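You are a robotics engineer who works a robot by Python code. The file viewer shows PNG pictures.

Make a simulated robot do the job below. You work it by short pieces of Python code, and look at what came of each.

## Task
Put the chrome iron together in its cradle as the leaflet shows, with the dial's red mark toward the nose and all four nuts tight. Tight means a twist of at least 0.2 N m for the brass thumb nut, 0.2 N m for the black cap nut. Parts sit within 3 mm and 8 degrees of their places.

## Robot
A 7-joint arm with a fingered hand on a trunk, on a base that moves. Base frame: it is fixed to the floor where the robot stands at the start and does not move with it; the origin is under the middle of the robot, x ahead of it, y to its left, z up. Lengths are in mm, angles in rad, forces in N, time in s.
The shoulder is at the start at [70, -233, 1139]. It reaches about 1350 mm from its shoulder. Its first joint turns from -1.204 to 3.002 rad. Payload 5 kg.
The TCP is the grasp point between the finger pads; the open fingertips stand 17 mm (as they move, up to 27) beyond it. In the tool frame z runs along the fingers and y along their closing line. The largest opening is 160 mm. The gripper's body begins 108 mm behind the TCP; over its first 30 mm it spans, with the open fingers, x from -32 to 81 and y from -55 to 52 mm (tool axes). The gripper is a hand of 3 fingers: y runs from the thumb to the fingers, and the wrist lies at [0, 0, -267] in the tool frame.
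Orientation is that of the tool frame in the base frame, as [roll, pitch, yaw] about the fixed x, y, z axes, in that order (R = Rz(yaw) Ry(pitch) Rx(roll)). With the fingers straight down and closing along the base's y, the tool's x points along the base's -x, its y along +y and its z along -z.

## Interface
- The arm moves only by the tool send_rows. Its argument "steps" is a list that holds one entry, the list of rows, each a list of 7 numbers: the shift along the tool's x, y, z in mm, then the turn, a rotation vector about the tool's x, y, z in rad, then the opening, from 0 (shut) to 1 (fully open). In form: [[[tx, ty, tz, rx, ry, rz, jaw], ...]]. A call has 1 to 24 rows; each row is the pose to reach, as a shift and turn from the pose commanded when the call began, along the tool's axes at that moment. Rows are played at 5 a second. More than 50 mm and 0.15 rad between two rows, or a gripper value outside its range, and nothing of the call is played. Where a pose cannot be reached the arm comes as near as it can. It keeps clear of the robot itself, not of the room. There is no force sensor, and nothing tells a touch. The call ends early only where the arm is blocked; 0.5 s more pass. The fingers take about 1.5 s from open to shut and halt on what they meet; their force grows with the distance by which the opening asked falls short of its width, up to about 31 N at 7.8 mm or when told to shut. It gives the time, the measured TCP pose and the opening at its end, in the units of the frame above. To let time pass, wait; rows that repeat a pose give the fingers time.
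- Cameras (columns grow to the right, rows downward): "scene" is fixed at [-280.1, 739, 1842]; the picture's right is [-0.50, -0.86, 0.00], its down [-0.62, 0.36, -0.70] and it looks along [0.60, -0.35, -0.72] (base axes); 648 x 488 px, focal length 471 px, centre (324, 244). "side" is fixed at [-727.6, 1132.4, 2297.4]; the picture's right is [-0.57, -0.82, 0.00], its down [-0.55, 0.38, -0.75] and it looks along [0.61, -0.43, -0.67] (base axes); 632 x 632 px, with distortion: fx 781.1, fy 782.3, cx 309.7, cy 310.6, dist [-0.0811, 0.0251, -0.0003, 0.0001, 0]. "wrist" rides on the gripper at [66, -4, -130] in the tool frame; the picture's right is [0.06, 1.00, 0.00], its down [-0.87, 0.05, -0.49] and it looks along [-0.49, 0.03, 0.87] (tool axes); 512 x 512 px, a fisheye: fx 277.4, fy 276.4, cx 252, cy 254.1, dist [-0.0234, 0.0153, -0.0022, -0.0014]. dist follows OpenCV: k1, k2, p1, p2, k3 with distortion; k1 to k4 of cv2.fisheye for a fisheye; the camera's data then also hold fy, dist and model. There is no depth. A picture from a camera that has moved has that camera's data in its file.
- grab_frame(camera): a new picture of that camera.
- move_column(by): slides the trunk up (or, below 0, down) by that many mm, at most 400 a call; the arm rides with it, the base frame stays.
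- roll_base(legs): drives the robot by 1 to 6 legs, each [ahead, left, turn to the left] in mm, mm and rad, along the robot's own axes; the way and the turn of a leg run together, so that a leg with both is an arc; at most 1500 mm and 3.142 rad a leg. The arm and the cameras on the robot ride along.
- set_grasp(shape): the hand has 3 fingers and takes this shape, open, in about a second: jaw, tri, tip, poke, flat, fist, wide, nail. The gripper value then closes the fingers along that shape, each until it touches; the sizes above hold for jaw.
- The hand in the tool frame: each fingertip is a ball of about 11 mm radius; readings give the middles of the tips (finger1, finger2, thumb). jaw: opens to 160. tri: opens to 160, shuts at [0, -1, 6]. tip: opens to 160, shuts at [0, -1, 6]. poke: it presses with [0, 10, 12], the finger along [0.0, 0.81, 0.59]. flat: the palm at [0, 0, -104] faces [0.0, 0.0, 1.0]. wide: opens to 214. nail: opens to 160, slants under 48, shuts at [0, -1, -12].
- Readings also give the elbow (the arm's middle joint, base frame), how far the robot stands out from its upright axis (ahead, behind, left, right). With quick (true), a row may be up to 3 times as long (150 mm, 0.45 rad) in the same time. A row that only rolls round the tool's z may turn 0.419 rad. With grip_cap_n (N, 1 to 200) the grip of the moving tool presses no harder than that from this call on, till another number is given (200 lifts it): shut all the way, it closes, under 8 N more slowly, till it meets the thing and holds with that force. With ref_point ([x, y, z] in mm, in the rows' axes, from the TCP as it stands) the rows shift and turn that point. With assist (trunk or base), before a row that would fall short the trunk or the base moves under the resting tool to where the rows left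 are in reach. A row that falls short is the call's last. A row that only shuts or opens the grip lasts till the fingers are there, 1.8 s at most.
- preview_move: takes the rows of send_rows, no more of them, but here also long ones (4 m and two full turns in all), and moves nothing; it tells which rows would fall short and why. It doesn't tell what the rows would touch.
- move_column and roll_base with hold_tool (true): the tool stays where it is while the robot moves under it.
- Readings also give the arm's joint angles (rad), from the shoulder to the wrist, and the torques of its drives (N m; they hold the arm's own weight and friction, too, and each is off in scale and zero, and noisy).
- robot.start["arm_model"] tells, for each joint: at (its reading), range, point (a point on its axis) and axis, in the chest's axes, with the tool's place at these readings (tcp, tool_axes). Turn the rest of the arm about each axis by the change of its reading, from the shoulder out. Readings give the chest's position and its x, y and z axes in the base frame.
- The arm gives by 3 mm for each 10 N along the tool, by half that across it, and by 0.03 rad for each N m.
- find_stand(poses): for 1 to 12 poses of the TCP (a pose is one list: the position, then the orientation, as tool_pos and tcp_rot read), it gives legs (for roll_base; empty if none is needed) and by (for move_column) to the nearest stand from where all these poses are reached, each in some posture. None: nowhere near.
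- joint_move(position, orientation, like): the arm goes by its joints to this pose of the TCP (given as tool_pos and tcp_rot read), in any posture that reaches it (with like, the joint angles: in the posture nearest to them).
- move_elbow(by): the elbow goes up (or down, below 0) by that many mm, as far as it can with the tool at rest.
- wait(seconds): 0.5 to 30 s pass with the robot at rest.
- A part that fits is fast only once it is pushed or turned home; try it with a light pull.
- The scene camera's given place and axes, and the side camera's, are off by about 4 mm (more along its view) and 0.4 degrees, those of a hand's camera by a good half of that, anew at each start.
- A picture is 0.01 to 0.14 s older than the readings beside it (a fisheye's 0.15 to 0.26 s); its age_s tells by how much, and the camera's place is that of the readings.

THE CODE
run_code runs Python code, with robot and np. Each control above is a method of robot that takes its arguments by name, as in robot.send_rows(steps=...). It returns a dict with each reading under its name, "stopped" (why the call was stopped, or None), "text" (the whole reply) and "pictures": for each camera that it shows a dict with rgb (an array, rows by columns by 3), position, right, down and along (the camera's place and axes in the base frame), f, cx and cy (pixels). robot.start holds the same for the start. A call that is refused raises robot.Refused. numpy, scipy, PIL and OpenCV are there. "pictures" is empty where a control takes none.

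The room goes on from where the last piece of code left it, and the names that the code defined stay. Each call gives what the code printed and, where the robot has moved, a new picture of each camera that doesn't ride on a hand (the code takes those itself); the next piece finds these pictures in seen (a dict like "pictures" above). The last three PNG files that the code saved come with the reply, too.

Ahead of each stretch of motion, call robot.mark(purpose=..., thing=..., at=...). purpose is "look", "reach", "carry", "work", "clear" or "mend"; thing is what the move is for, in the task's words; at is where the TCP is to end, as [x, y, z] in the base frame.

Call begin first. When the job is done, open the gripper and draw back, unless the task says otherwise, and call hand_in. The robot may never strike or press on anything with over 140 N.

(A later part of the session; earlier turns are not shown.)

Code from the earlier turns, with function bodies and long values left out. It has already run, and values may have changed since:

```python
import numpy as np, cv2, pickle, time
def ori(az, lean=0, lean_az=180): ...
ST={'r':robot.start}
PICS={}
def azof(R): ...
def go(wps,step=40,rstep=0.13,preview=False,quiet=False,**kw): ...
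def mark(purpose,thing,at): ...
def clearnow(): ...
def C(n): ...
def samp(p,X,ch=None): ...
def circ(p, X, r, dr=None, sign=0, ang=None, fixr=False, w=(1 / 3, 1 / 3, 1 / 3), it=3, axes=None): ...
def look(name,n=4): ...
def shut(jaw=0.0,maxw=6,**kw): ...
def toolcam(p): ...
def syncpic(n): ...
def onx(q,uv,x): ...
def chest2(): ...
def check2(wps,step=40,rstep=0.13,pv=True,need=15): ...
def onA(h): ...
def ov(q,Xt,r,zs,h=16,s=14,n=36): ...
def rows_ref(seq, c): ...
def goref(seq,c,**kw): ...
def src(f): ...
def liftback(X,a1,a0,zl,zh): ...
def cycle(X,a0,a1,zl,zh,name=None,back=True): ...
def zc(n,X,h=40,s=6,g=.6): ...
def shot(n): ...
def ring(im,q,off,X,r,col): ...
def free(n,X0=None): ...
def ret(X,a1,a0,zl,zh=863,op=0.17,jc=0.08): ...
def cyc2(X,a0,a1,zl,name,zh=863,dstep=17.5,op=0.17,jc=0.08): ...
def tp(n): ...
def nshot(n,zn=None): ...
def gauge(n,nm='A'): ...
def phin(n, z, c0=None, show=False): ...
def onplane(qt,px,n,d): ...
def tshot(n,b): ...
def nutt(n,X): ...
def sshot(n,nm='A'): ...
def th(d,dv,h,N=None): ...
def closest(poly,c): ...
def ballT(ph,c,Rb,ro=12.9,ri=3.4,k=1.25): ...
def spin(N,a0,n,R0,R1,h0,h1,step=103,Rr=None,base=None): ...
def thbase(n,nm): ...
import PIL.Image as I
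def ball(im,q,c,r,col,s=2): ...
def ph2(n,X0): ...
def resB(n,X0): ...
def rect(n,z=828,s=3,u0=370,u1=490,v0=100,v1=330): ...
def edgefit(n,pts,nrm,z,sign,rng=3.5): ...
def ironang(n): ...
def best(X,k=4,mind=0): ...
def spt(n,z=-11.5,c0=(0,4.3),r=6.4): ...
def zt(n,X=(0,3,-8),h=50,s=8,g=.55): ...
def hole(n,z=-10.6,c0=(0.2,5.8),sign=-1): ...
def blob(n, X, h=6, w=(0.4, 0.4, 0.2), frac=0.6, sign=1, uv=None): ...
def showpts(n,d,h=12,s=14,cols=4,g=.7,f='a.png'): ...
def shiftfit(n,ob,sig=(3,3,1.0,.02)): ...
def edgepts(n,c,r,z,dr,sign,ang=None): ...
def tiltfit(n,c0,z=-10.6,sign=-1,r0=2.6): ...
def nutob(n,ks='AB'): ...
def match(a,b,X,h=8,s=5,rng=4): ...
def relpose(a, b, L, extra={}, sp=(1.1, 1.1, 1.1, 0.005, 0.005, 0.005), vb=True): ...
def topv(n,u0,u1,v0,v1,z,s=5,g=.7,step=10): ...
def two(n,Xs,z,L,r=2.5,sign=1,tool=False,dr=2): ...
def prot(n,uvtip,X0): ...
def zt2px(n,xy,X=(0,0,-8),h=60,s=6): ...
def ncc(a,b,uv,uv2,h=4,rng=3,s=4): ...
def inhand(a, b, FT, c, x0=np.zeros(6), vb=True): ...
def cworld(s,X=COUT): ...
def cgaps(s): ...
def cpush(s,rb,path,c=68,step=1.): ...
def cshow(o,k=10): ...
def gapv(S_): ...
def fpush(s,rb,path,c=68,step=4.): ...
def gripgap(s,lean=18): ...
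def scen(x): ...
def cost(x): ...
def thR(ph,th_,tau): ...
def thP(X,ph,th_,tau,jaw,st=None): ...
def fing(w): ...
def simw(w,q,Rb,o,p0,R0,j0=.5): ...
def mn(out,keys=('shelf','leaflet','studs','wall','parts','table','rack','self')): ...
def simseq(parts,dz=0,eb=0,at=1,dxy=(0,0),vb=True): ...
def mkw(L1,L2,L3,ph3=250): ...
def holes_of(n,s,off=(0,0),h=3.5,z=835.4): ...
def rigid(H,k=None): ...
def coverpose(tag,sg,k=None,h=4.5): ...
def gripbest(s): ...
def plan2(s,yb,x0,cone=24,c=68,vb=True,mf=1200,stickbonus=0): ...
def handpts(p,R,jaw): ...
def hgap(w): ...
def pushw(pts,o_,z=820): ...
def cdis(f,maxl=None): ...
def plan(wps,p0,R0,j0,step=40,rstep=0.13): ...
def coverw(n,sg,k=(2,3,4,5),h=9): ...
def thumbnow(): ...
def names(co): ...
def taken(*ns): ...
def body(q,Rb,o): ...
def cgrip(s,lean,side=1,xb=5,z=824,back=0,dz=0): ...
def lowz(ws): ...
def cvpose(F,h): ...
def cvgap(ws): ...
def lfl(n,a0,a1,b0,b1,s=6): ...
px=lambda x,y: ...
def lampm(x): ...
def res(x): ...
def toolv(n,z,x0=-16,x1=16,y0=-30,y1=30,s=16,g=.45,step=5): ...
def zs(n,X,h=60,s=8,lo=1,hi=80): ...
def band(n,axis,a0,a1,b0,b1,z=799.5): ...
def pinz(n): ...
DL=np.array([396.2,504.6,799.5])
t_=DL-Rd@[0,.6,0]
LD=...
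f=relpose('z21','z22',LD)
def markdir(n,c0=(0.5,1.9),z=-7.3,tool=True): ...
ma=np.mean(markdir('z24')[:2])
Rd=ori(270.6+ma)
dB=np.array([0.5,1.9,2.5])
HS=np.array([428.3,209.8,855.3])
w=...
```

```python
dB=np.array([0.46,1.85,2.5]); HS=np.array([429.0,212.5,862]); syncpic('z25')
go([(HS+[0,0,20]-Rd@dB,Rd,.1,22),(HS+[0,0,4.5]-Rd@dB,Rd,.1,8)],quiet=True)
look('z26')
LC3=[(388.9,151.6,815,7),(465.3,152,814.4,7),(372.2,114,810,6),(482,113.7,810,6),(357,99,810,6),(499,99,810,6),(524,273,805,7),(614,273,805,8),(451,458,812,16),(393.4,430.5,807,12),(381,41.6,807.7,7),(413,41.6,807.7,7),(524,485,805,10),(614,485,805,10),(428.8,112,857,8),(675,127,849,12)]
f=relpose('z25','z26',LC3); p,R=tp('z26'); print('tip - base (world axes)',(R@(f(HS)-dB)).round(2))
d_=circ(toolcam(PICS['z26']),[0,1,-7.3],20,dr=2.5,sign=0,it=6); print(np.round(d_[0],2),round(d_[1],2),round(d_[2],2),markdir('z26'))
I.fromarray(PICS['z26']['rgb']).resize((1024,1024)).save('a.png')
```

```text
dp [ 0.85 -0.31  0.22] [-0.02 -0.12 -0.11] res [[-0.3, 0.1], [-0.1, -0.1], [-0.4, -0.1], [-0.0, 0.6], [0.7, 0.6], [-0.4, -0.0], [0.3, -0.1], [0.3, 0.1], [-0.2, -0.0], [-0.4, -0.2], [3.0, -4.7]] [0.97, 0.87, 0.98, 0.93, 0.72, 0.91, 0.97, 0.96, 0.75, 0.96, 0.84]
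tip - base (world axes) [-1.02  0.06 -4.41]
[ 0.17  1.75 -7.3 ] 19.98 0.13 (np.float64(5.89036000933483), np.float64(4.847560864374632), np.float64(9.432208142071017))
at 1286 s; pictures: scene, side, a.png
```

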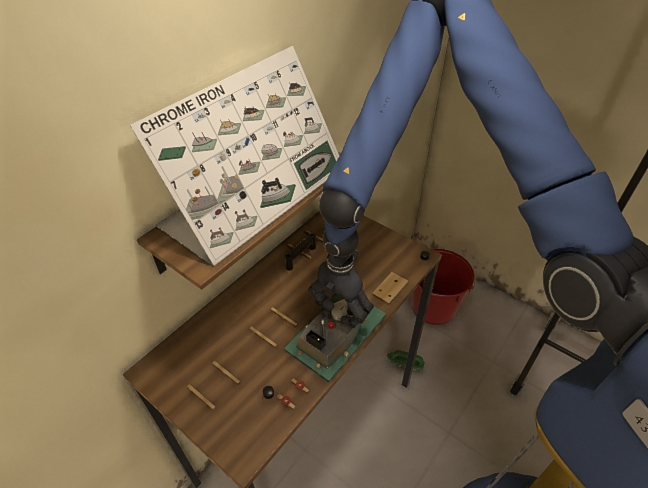

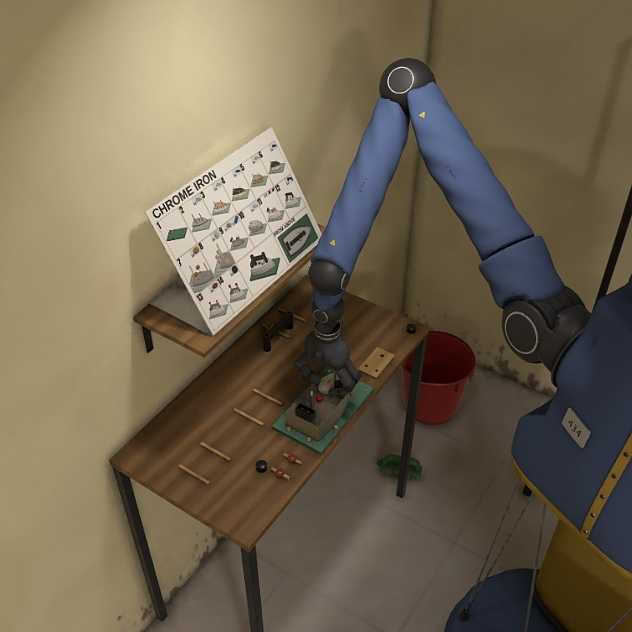

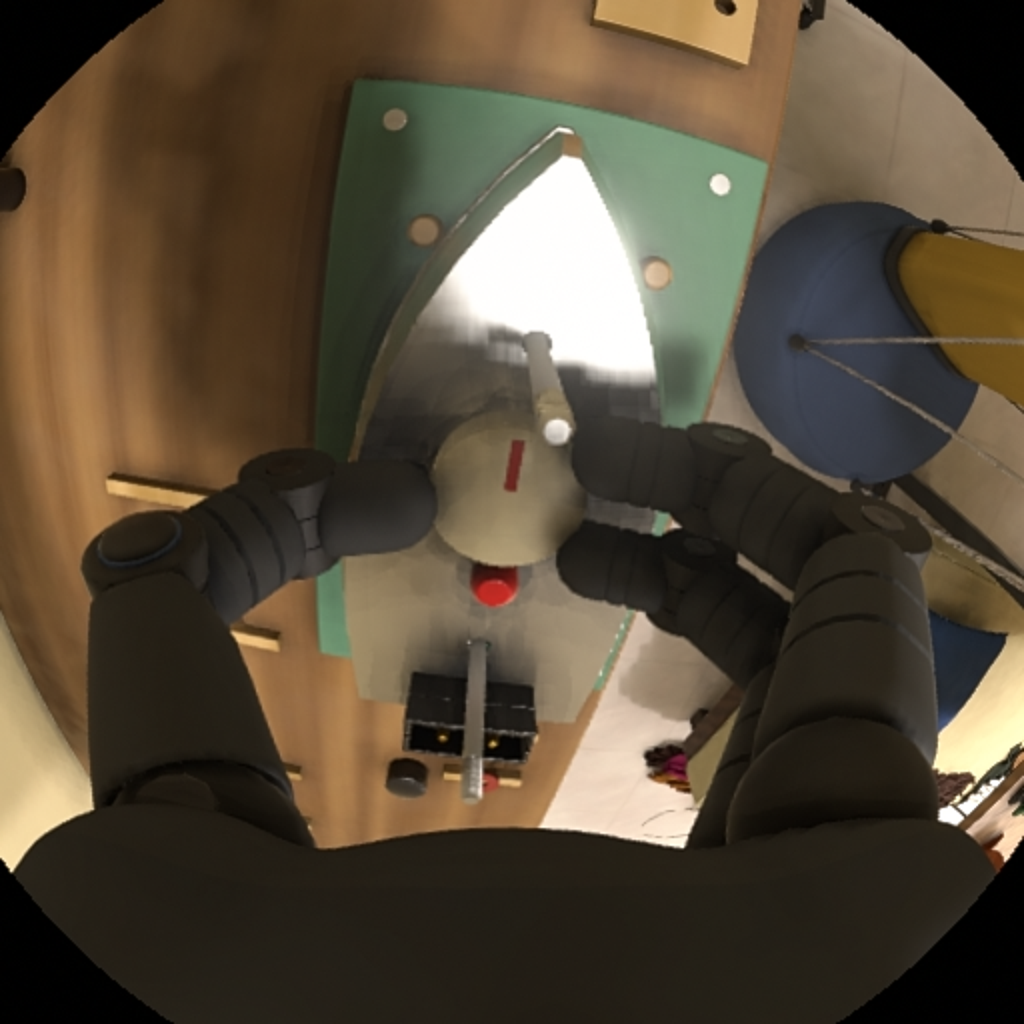

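```python
c0=ST['cp'].copy()
go([(c0+[-1.0,0,-2],Rd,.1),(c0+[-1.0,0,-9],Rd,.1,2.4)],quiet=True)
look('z27')
f=relpose('z25','z27',LC3,vb=False); p,R=tp('z27'); print('tip - base (world axes)',(R@(f(HS)-dB)).round(2),ST['r']['joint torques'],ST['r']['fingertips'])
d_=circ(toolcam(PICS['z27']),[0,1,-7.3],20,dr=2.5,sign=0,it=6); print(np.round(d_[0],2),round(d_[1],2),round(d_[2],2),markdir('z27'))
I.fromarray(np.hstack([zt(n,h=64,s=6,g=.6) for n in ('z26','z27')])).save('a.png')
```

```text
tip - base (world axes) [ 0.65 -0.9   4.55] [10.28, 40.06, 9.74, -2.24, 0.04, -0.11, 0.11] [[15.2, 26.0, -12.1], [-15.3, 25.6, -12.0], [-0.4, -27.4, -14.3]]
[ 0.34  1.81 -7.3 ] 19.97 0.11 (np.float64(5.380997750822078), np.float64(5.092989332743975), np.float64(9.480546605828156))
at 1288 s; pictures: scene, side, a.png
```

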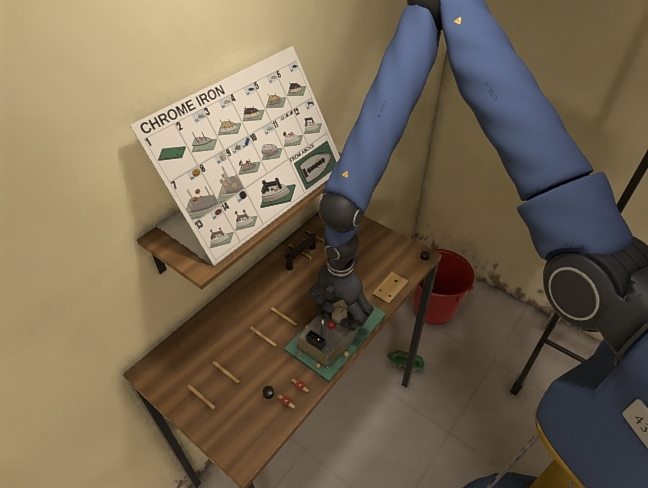

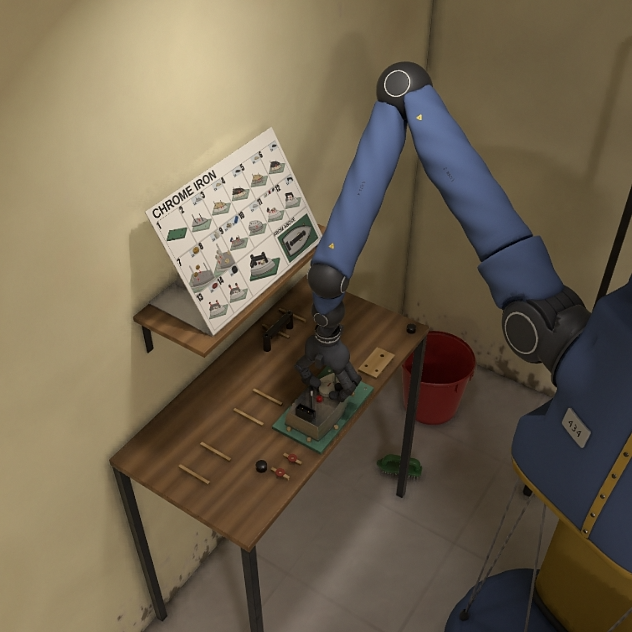

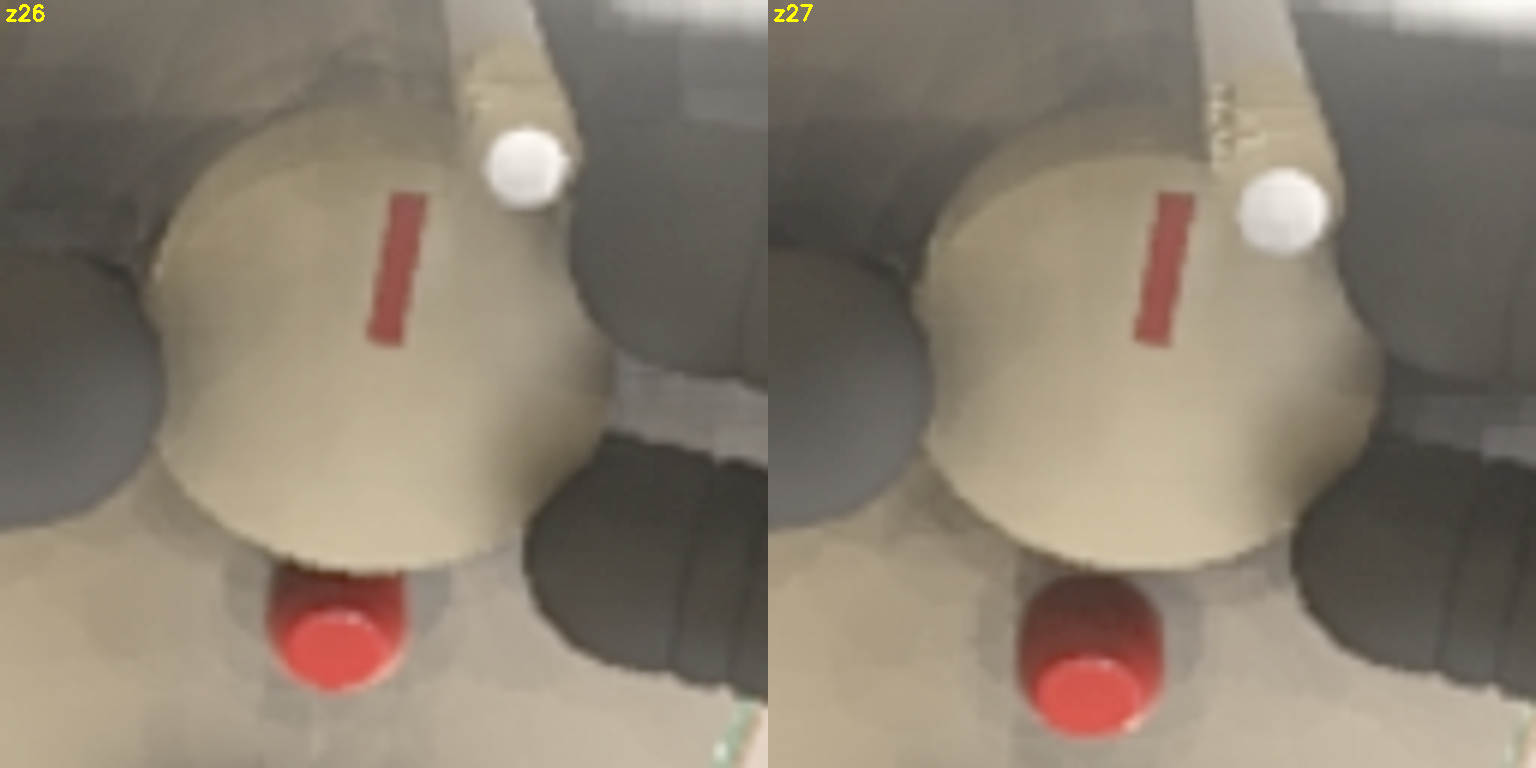

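```python
c0=ST['cp'].copy()
go([(c0+[.4,-.6,-4.6],Rd,.1,2.4)],quiet=True)
look('z28')
f=relpose('z25','z28',LC3,vb=False); p,R=tp('z28'); print('tip - base (world axes)',(R@(f(HS)-dB)).round(2),ST['r']['joint torques'],ST['r']['fingertips'])
d_=circ(toolcam(PICS['z28']),[0,1,-7.3],20,dr=2.5,sign=0,it=6); print(np.round(d_[0],2),round(d_[1],2),round(d_[2],2),markdir('z28'))
I.fromarray(np.hstack([zt(n,h=64,s=6,g=.6) for n in ('z27','z28')])).save('a.png')
```

```text
tip - base (world axes) [ 0.26 -0.05  7.5 ] [8.36, 38.53, 8.11, -2.49, 0.04, -0.34, 0.08] [[14.8, 27.2, -13.4], [-15.3, 25.6, -12.0], [-0.4, -27.4, -14.3]]
[-1.08  2.43 -7.3 ] 20.4 0.08 (np.float64(10.982184440728291), np.float64(5.4530840921101005), np.float64(8.327333120786756))
at 1289 s; pictures: scene, side, a.png
```

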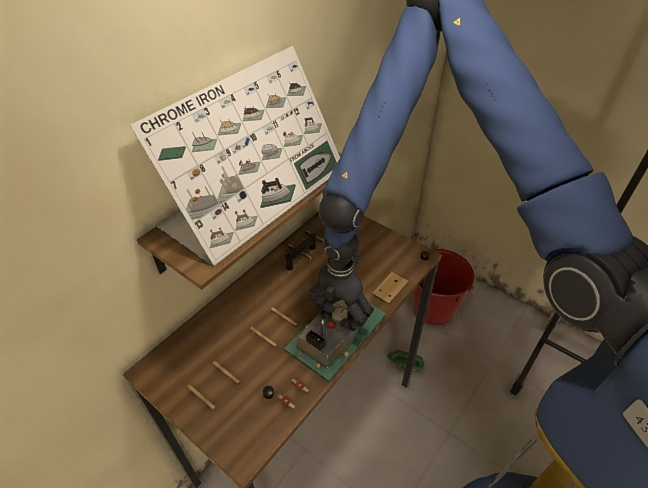

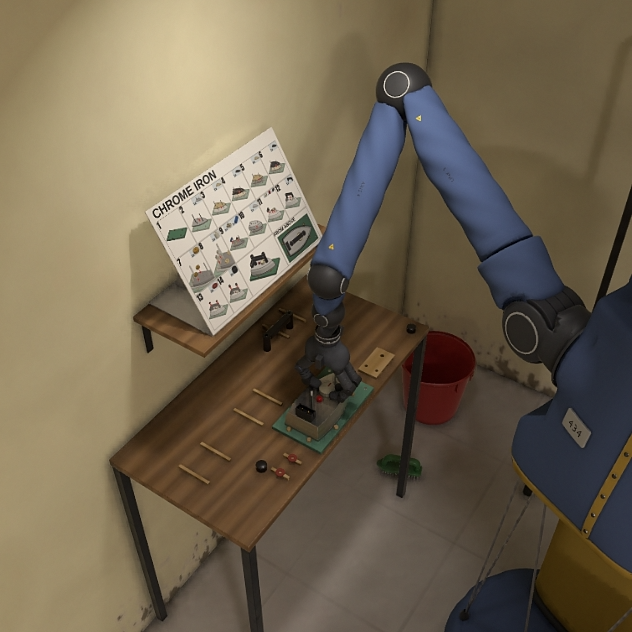

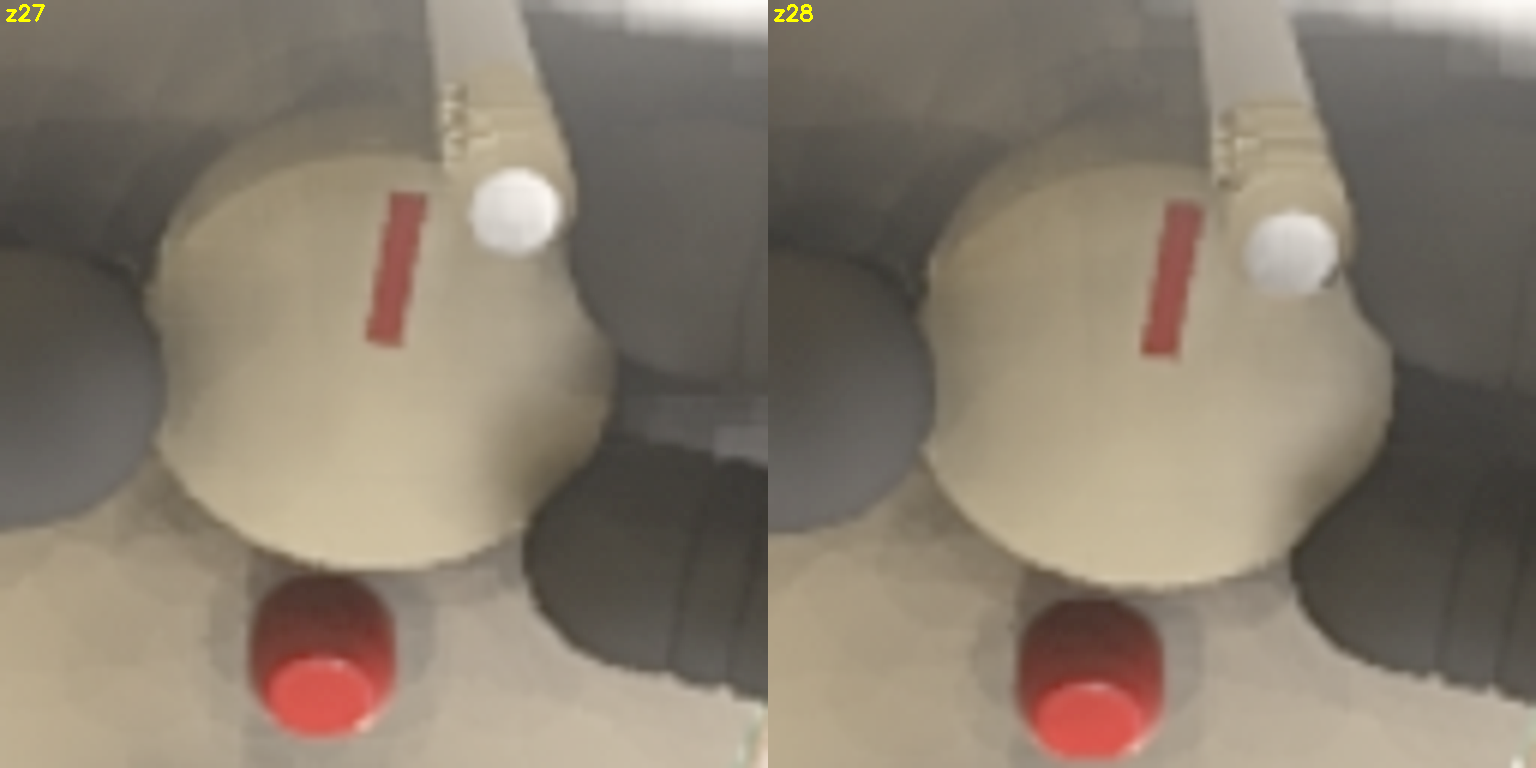

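```python
mark('clear','dial',[429,212,940])
go([(ST['cp']+[0,0,2.5],Rd,.1)],quiet=True)
go([(ST['cp'],Rd,.29)],quiet=True)
look('z29')
go([(ST['cp']+[0,0,14],Rd,.3,7),(ST['cp']+[0,-2,84],Rd,.36,24)],quiet=True)
look('z30')
I.fromarray(PICS['z30']['rgb']).resize((1024,1024)).save('a.png')
for n in ('z29','z30'):
    d_=circ(C(n),[428.5,211,865.3],20,dr=3,sign=0,it=6); print(n,np.round(d_[0],2),round(d_[1],2),round(d_[2],2),np.round(markdir(n,d_[0][:2],865.3,False),1))
I.fromarray(topv('z30',395,461,150,330,865.3,s=6)).save('b.png')
```

```text
z29 [427.87 213.95 865.3 ] 20.48 0.07 [-89.8 -88.7   9.7]
z30 [427.12 212.81 865.3 ] 20.16 0.09 [-89.3 -89.4  10. ]
at 1294 s; pictures: scene, side, a.png, b.png
```

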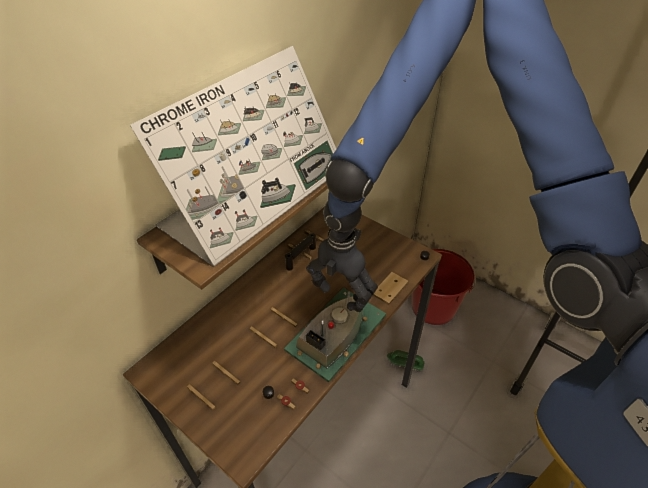

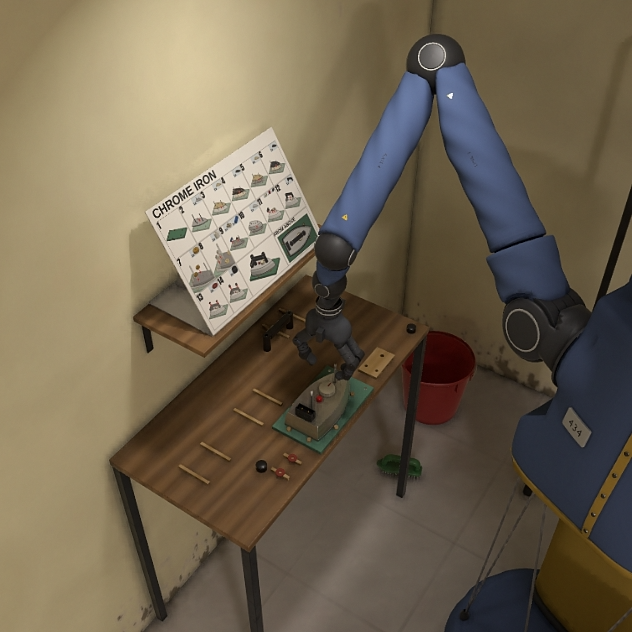

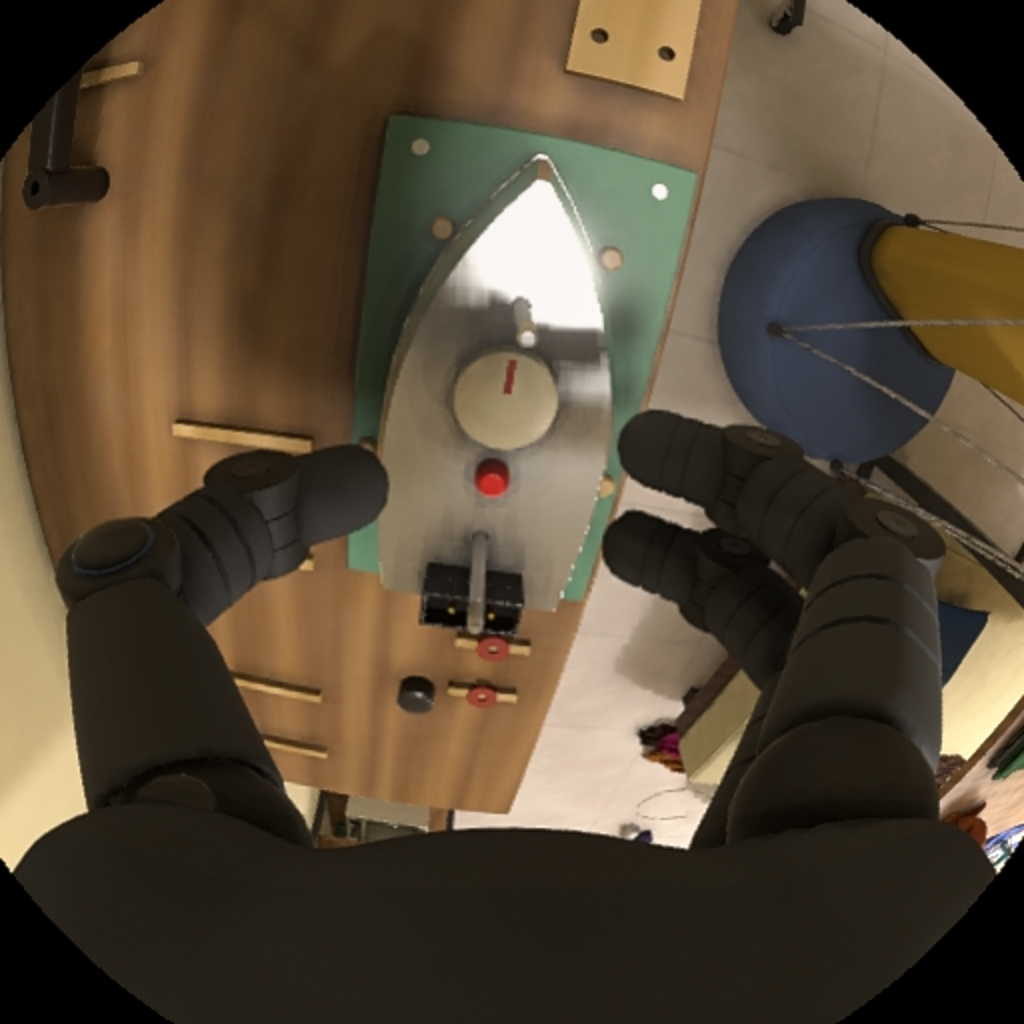

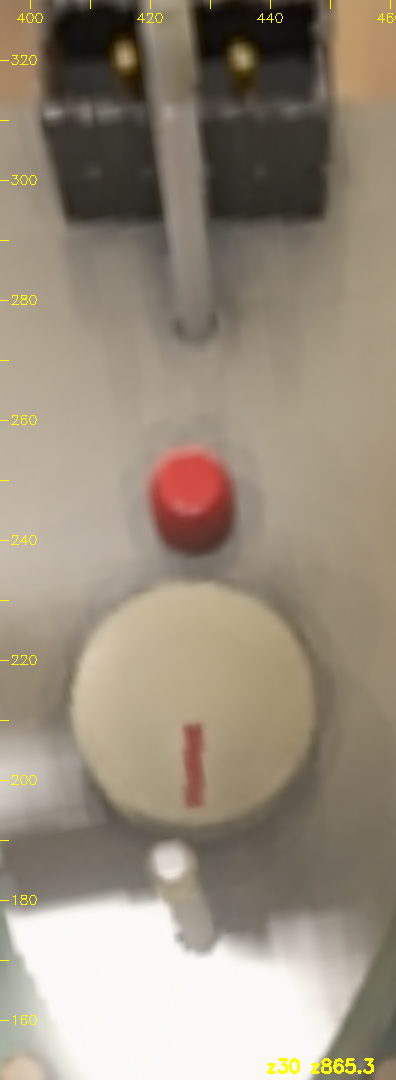

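```python
ims=[topv(n,645,705,0,150,848,s=5,step=10,g=.45) for n in ('y0','y1','y2','y6','y7','z30')]
I.fromarray(np.hstack(ims)).save('a.png')
def sidev(n,u,v0=0,v1=150,z0=795,z1=860,s=6,g=.45):
    V_,Z_=np.meshgrid(np.arange(v0,v1,1/s),np.arange(z1,z0,-1/s)); o_=samp(C(n),np.dstack([V_*0+u,V_,Z_])); im=np.ascontiguousarray(np.clip(255*(np.clip(o_,0,255)/255.)**g,0,255).astype(np.uint8))
    for v in range(v0,v1,10): k=int((v-v0)*s); cv2.line(im,(k,0),(k,8),(255,255,0),1); cv2.putText(im,str(v),(k-8,22),0,.4,(255,255,0),1)
    for z in range(800,z1,10): k=int((z1-z)*s); cv2.line(im,(0,k),(8,k),(255,255,0),1); cv2.putText(im,str(z),(10,k+4),0,.4,(255,255,0),1)
    cv2.putText(im,n,(im.shape[1]-60,im.shape[0]-8),0,.6,(255,255,0),2); return im
I.fromarray(np.vstack([sidev(n,668) for n in ('y8','y7','L7')])).save('b.png')
for n in ('y0','y1','y2','y6','y7','y8'): print(n,C(n)['position'].round())
```

```text
y0 [ 547.  145. 1074.]
y1 [ 653.  146. 1012.]
y2 [610. 138. 986.]
y6 [614. 219. 974.]
y7 [480.  26. 971.]
y8 [499.  47. 914.]
at 1294 s; pictures: a.png, b.png
```

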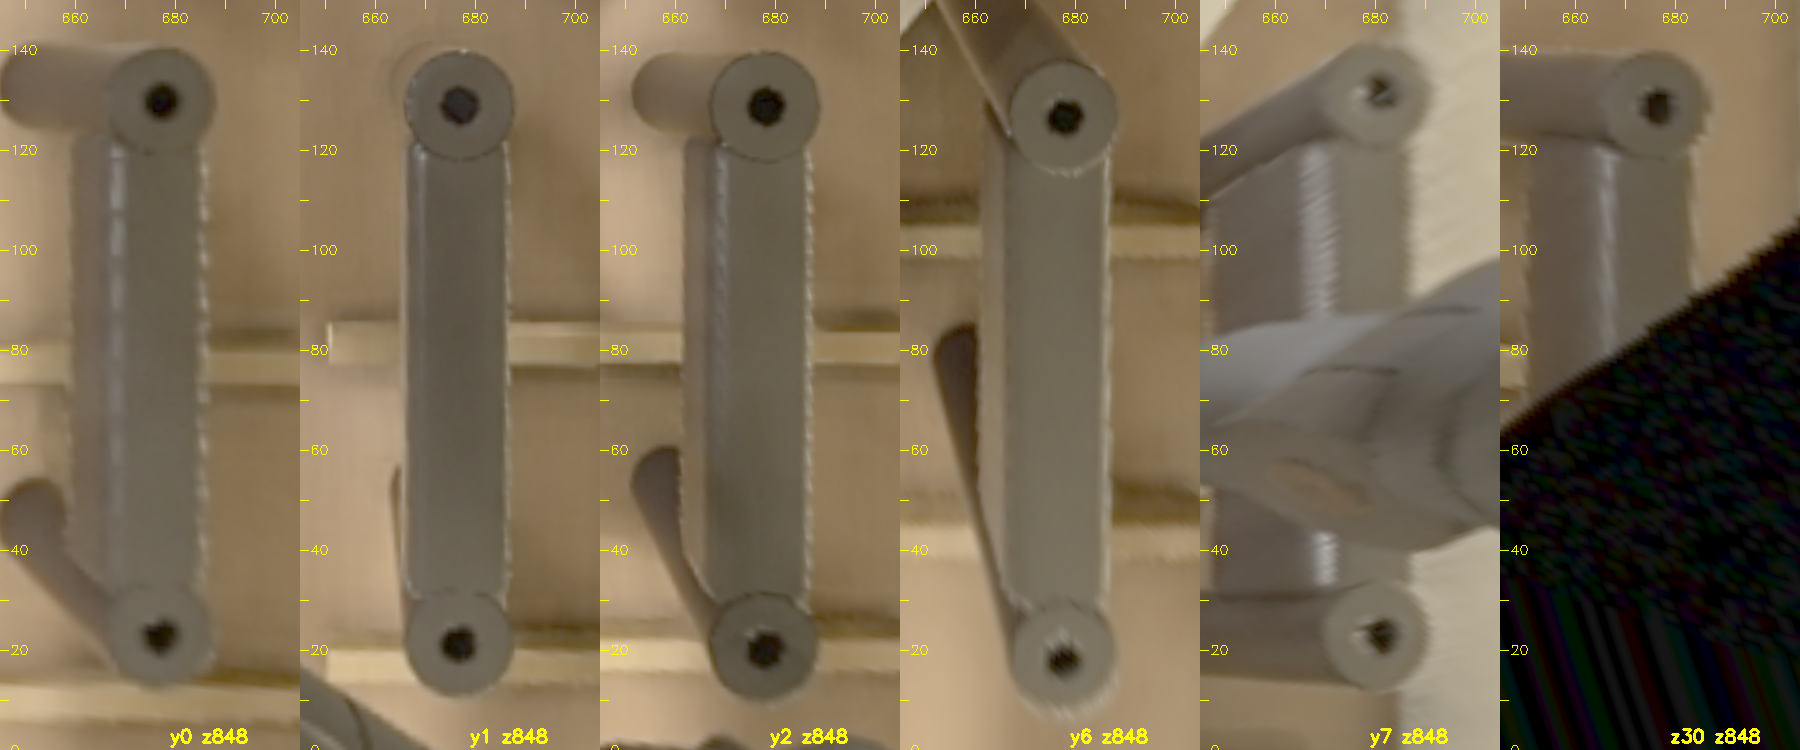

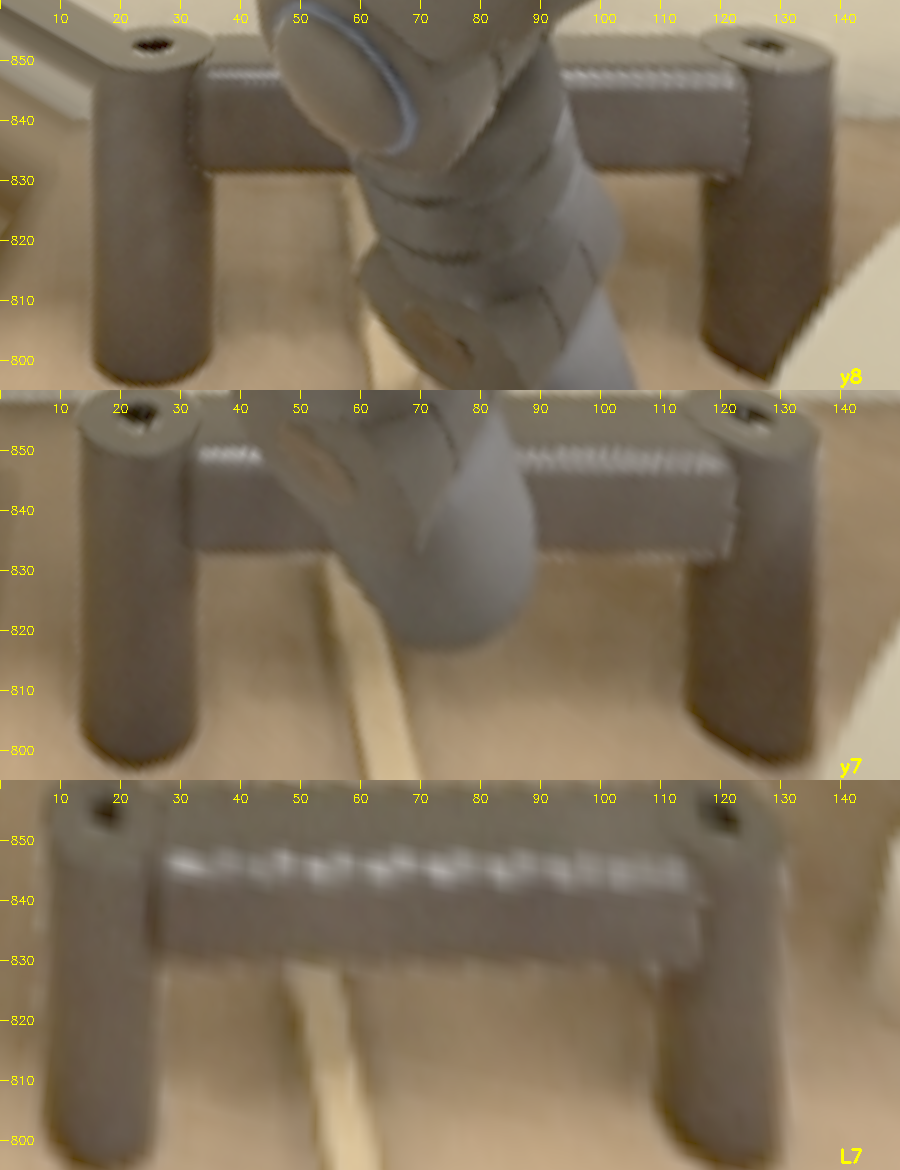

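```python
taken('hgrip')
def hgrip(L,vg,back=0,u=676.6,z=839.3,az=270):
    R=ori(az,L,az); return np.array([u,vg,z])+R@[0,0.7,12.5]-R[:,2]*back,R
syncpic('z30'); Rb,o=chest2(); qn=np.array(ST['r']['joint angles'])
for dz in (0,-120):
  for L,vg in ((32,68),(35,68),(38,68),(32,58),(35,58)):
    w=[(np.r_[470,90,940],ori(270,18,265),.3),(np.r_[560,10,900],ori(270,L+3,268),.26),hgrip(L,vg,back=60)+(.26,),hgrip(L,vg)+(.26,)]
    out=simw(w,qn,Rb,o+[0,0,dz],ST['cp'],ST['cR']); print(dz,L,vg,mn(out),'| end',mn(out[-1:])[:40] if isinstance(mn(out),str) else '')
```

```text
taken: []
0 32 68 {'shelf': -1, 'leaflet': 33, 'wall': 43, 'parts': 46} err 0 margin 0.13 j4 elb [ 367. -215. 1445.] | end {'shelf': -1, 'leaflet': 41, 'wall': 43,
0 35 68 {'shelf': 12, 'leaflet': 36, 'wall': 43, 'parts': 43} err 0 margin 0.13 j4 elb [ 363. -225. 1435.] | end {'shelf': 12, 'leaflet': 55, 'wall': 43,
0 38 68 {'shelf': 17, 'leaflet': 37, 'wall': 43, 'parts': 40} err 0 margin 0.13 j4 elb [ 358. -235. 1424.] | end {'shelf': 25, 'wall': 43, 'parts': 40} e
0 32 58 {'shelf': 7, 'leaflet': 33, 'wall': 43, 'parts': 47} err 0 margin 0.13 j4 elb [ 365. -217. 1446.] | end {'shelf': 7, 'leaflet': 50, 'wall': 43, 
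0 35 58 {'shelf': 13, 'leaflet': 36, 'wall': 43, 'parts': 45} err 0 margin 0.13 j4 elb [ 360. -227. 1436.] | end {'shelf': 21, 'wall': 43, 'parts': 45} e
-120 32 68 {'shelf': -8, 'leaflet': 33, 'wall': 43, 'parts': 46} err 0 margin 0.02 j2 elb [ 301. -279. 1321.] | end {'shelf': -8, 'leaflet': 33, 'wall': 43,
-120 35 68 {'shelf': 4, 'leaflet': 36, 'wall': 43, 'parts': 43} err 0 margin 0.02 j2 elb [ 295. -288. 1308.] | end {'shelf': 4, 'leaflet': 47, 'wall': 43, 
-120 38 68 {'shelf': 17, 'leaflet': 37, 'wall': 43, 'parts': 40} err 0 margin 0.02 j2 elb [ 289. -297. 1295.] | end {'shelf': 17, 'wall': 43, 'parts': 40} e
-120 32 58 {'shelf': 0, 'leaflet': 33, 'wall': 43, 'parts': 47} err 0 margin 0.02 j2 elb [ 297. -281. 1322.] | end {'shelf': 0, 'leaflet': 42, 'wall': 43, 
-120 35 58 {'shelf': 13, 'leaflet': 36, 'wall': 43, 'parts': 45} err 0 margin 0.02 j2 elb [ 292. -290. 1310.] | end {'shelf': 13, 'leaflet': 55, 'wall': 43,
at 1294 s; pictures: none, as the robot has not moved
```

```python
def ringpos(n):
    im=PICS[n]['rgb'].astype(float); sub=im[235:305,25:150]; b=(sub[...,2]-sub[...,0])/(sub.sum(-1)+30); ys,xs=np.nonzero(b>max(.07,b.max()*.55))
    if len(xs)<15 or len(xs)>260: return None
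    X=np.array([np.ravel(onx(toolcam(PICS[n]),(x+25,y+235),12.)) for x,y in zip(xs,ys)]); A=np.c_[2*X[:,1:],np.ones(len(X))]; s=np.linalg.lstsq(A,(X[:,1:]**2).sum(1),rcond=None)[0]; return s[:2],np.sqrt(s[2]+s[0]**2+s[1]**2)
rows=[]
for k,v in PICS.items():
    if v['rgb'].shape[1]==512 and v.get('tips') is not None and len(v['tips'])==3:
        try: r_=ringpos(k)
        except Exception as e: r_=None
        if r_ and 6<r_[1]<12: rows.append((v['tips'][2][1],v['tips'][2][2],r_[0][0],r_[0][1],r_[1],k))
for lab,sel in (('jaw',lambda r:r[1]>3),('nail',lambda r:r[1]<-9)):
    rr=sorted([r for r in rows if sel(r)]); print(lab,len(rr))
    for r in rr[::max(1,len(rr)//14)]: print('  ',np.round(r[:5],1),r[5])
```

```text
jaw 57
   [-92.3   3.8 -72.3 -53.4   8.1] y0
   [-91.8   4.8 -71.5 -52.3   8.4] L4
   [-91.8   4.8 -71.3 -53.7   7.4] L5c
   [-91.8   4.8 -71.  -52.6   7.9] L7c
   [-90.8   5.2 -71.6 -52.5   8.4] p4
   [-84.8   7.1 -71.5 -52.9   7.9] M7
   [-78.3   4.9 -77.4 -57.2   8.1] f0
   [-74.9   4.6 -77.  -57.8   7.4] M1
   [-67.2   5.1 -76.3 -56.3   8. ] g5
   [-64.3   5.4 -76.3 -55.2   8.2] g4
   [-56.    4.9 -74.2 -55.1   7.9] k16
   [-53.8   5.  -74.  -54.8   8. ] k20
   [-53.6   4.9 -73.9 -53.8   8.3] h4
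   [-52.9   4.1 -74.1 -53.5   8.2] g1
   [-47.    4.8 -72.6 -53.8   7.8] A5
nail 29
   [-119.5  -14.9  -82.5  -64.7    6.2] n3
   [-116.5  -11.7  -81.9  -61.2    8. ] r0
   [-35.8 -13.5 -74.4 -57.    6.4] z22
   [-30.6 -13.5 -73.1 -53.9   8.1] x1
   [-26.9 -12.8 -71.2 -53.    7.8] z23
   [-25.3 -12.6 -70.7 -52.5   8.1] v8
   [-23.6 -12.8 -70.  -51.6   8.3] x2
   [-21.8 -12.5 -69.  -51.2   8.3] v7
   [-20.7 -12.9 -68.6 -51.2   8. ] k1
   [-20.7 -12.9 -68.4 -51.2   8.1] k4
   [-19.9 -14.4 -68.5 -51.1   8.2] k14
   [-18.9 -14.2 -68.3 -50.7   8.5] k15
   [-11.3 -12.8 -62.3 -47.6   8.3] v13
   [-11.3 -12.8 -62.1 -48.2   7.9] v10
   [ -8.2 -14.6 -60.5 -47.2   8.2] v6
at 1294 s; pictures: none, as the robot has not moved
```

```python
w=[(np.r_[468,90,938],ori(271,18,265),.3),(np.r_[560,-12,905],ori(270,37,268),.24),hgrip(35,56,back=48,u=671)+(.215,30)]
print(w[-1][0].round(1))
if check2(w+[hgrip(35,56)+(.2,)]):
    mark('reach','handle',hgrip(35,56)[0])
    go(w,step=38)
    look('H0'); print(ST['r']['fingertips']); clearnow()
    I.fromarray(PICS['H0']['rgb']).resize((1024,1024)).save('a.png')
    I.fromarray(np.hstack([topv('H0',645,705,0,150,z,s=6,step=10,g=.45) for z in (799.5,850)])).save('b.png')
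```

```text
[670.3  35.6 868.4]
sim q [ 0.79  2.1  -1.74  1.69 -0.12  0.62 -0.48] elb [ 359. -229. 1434.] err 0.0 {'table': 76, 'wall': 43, 'shelf': 18, 'parts': 45, 'leaflet': 40} margin 0.13 j4
15 rows: every row is in reach
t 1296.7 p [670.02  34.22 870.2 ] az 270.10 z [-0.007, 0.571, -0.821] open 34.6 stop None
   q [0.754, 2.169, -1.703, 1.712, -0.12, 0.677, -0.483] elb [ 325. -232. 1476.] chest z 1269.2 tq [-7.63, 39.2, 11.96, -7.07, 1.67, 0.37, 0.23]
   meas-cmd [-0.28 -1.42  1.82] [-0.16  0.26  0.29]
[[14.7, 26.9, -12.1], [-15.3, 27.9, -11.7], [-0.5, -29.4, -13.0]]
   clearance {'wrist': 41, 'j5': 53, 'fore': 49, 'hand': 49, 'rack': 444} wrist [ 670. -118. 1089.] j5 [ 618. -138. 1165.]
at 1297 s; pictures: scene, side, a.png, b.png
```

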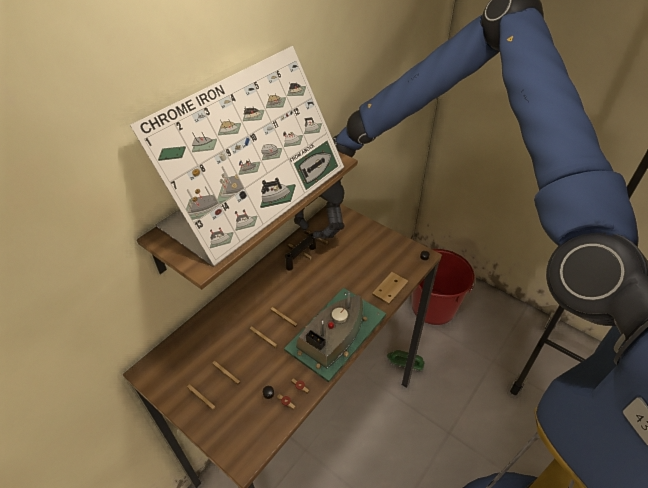

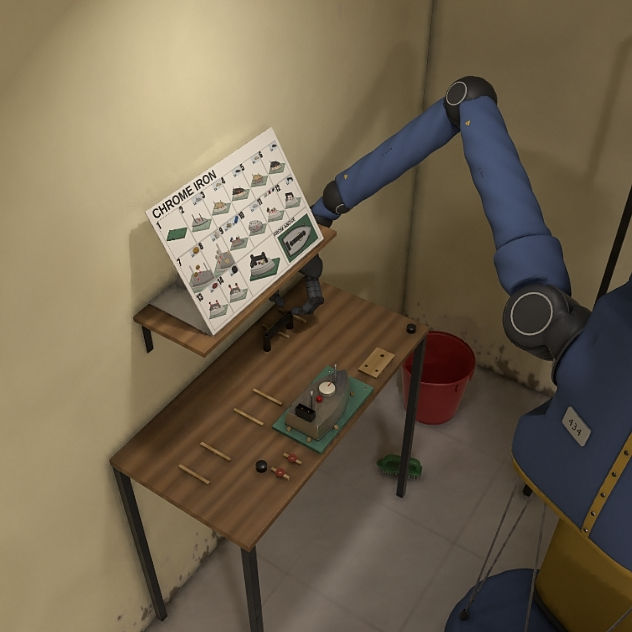

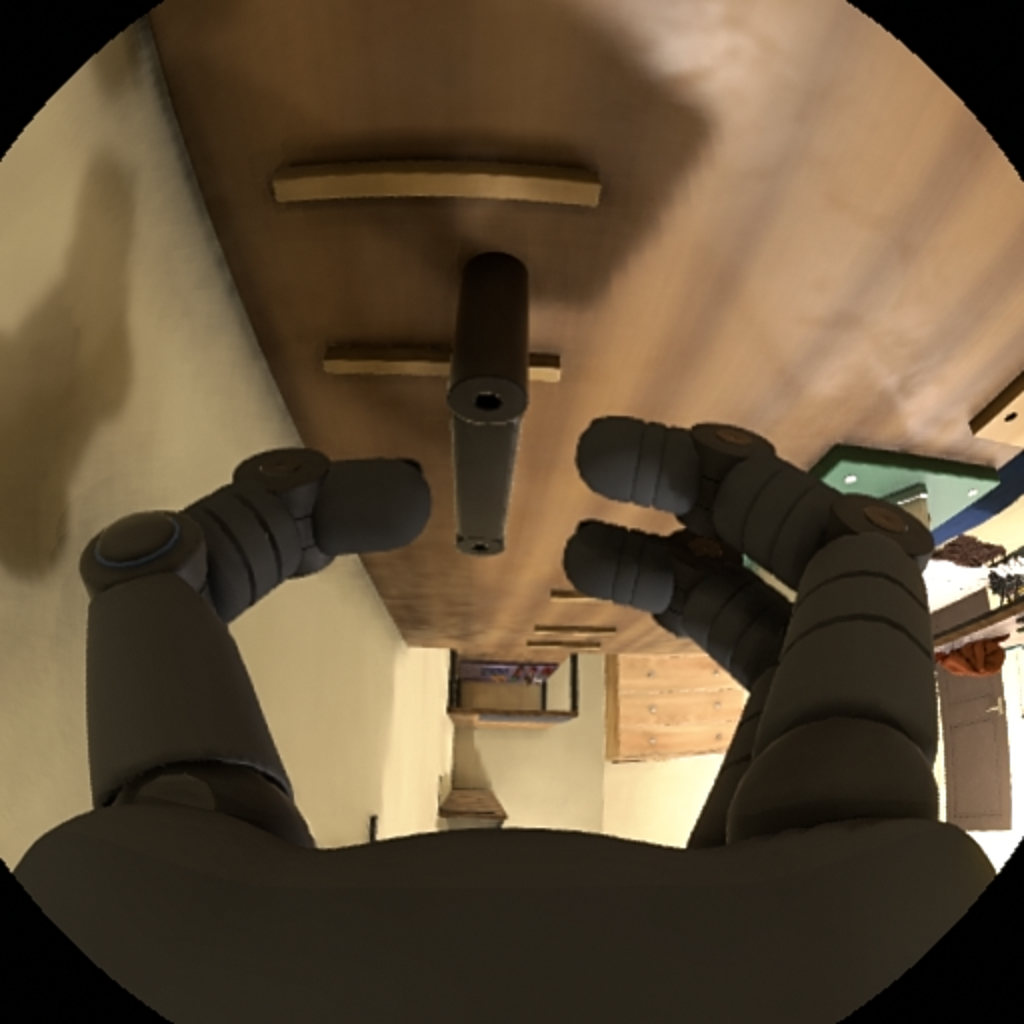

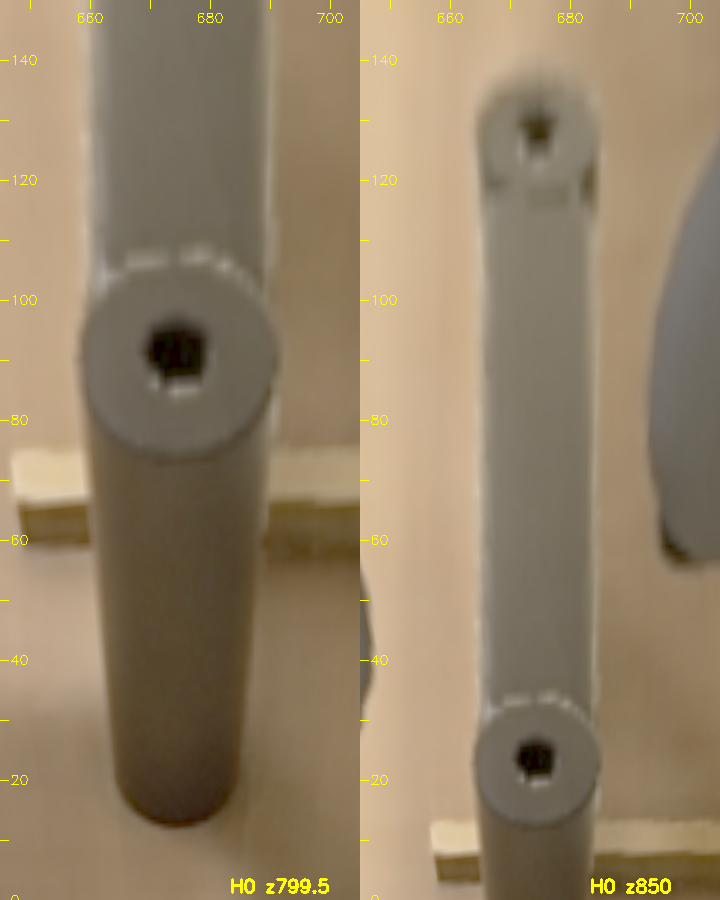

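```python
syncpic('H0')
w=[hgrip(35,55.5,back=18,u=672)+(.21,15),hgrip(35,55.5,u=673.5)+(.19,6)]
if check2(w,pv=False):
    go(w,quiet=True)
    look('H1'); print(ST['r']['fingertips'],ST['r']['joint torques']); clearnow()
    LH=[(674.4,23,850,13),(650,-17,805,7),(738,-17,805,7),(650,63,805,7),(738,63,805,7),(674.4,15,800,8),(499,99,810,8),(614,273,805,10),(690,-50,799.5,20)]
    f=relpose('H0','H1',LH); p,R=tp('H1')
    print('balls in H0 frame:'); t_=np.array(ST['r']['fingertips']); A_=np.array([f(X) for X in ([674.5,55,839],[675.5,55,839],[674.5,56,839],[674.5,55,840])]); M_=(A_[1:]-A_[0]).T
    print((np.linalg.solve(M_,(t_-A_[0]).T).T+[674.5,55,839]).round(1))
    I.fromarray(PICS['H1']['rgb']).resize((1024,1024)).save('a.png')
```

```text
sim q [ 0.77  2.1  -1.73  1.7  -0.11  0.61 -0.47] elb [ 360. -230. 1438.] err 0.0 {'table': 76, 'wall': 46, 'shelf': 24, 'parts': 45, 'leaflet': 66} margin 0.41 j2
[[15.1, 26.1, -11.5], [-14.8, 25.5, -12.0], [0.7, -26.9, -13.1]] [-6.42, 38.08, 13.56, -5.74, 1.75, 0.31, 0.07]
   clearance {'wrist': 41, 'j5': 27, 'fore': 23, 'hand': 41, 'rack': 467} wrist [ 672.  -91. 1047.] j5 [ 623. -115. 1124.]
dp [-0.27 -0.43 -1.24] [-0.17  0.19  0.46] res [[0.3, -0.4], [0.1, 1.1], [1.1, 0.1], [0.3, -0.1], [-0.4, -0.3], [-0.2, 1.2], [-2.5, -3.8]] [0.85, 0.95, 0.93, 0.6, 0.93, 0.97, 0.93]
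balls in H0 frame:
[[648.6  44.  828.8]
 [649.1  68.2 846.4]
 [701.6  55.  838.4]]
at 1300 s; pictures: scene, side, a.png
```

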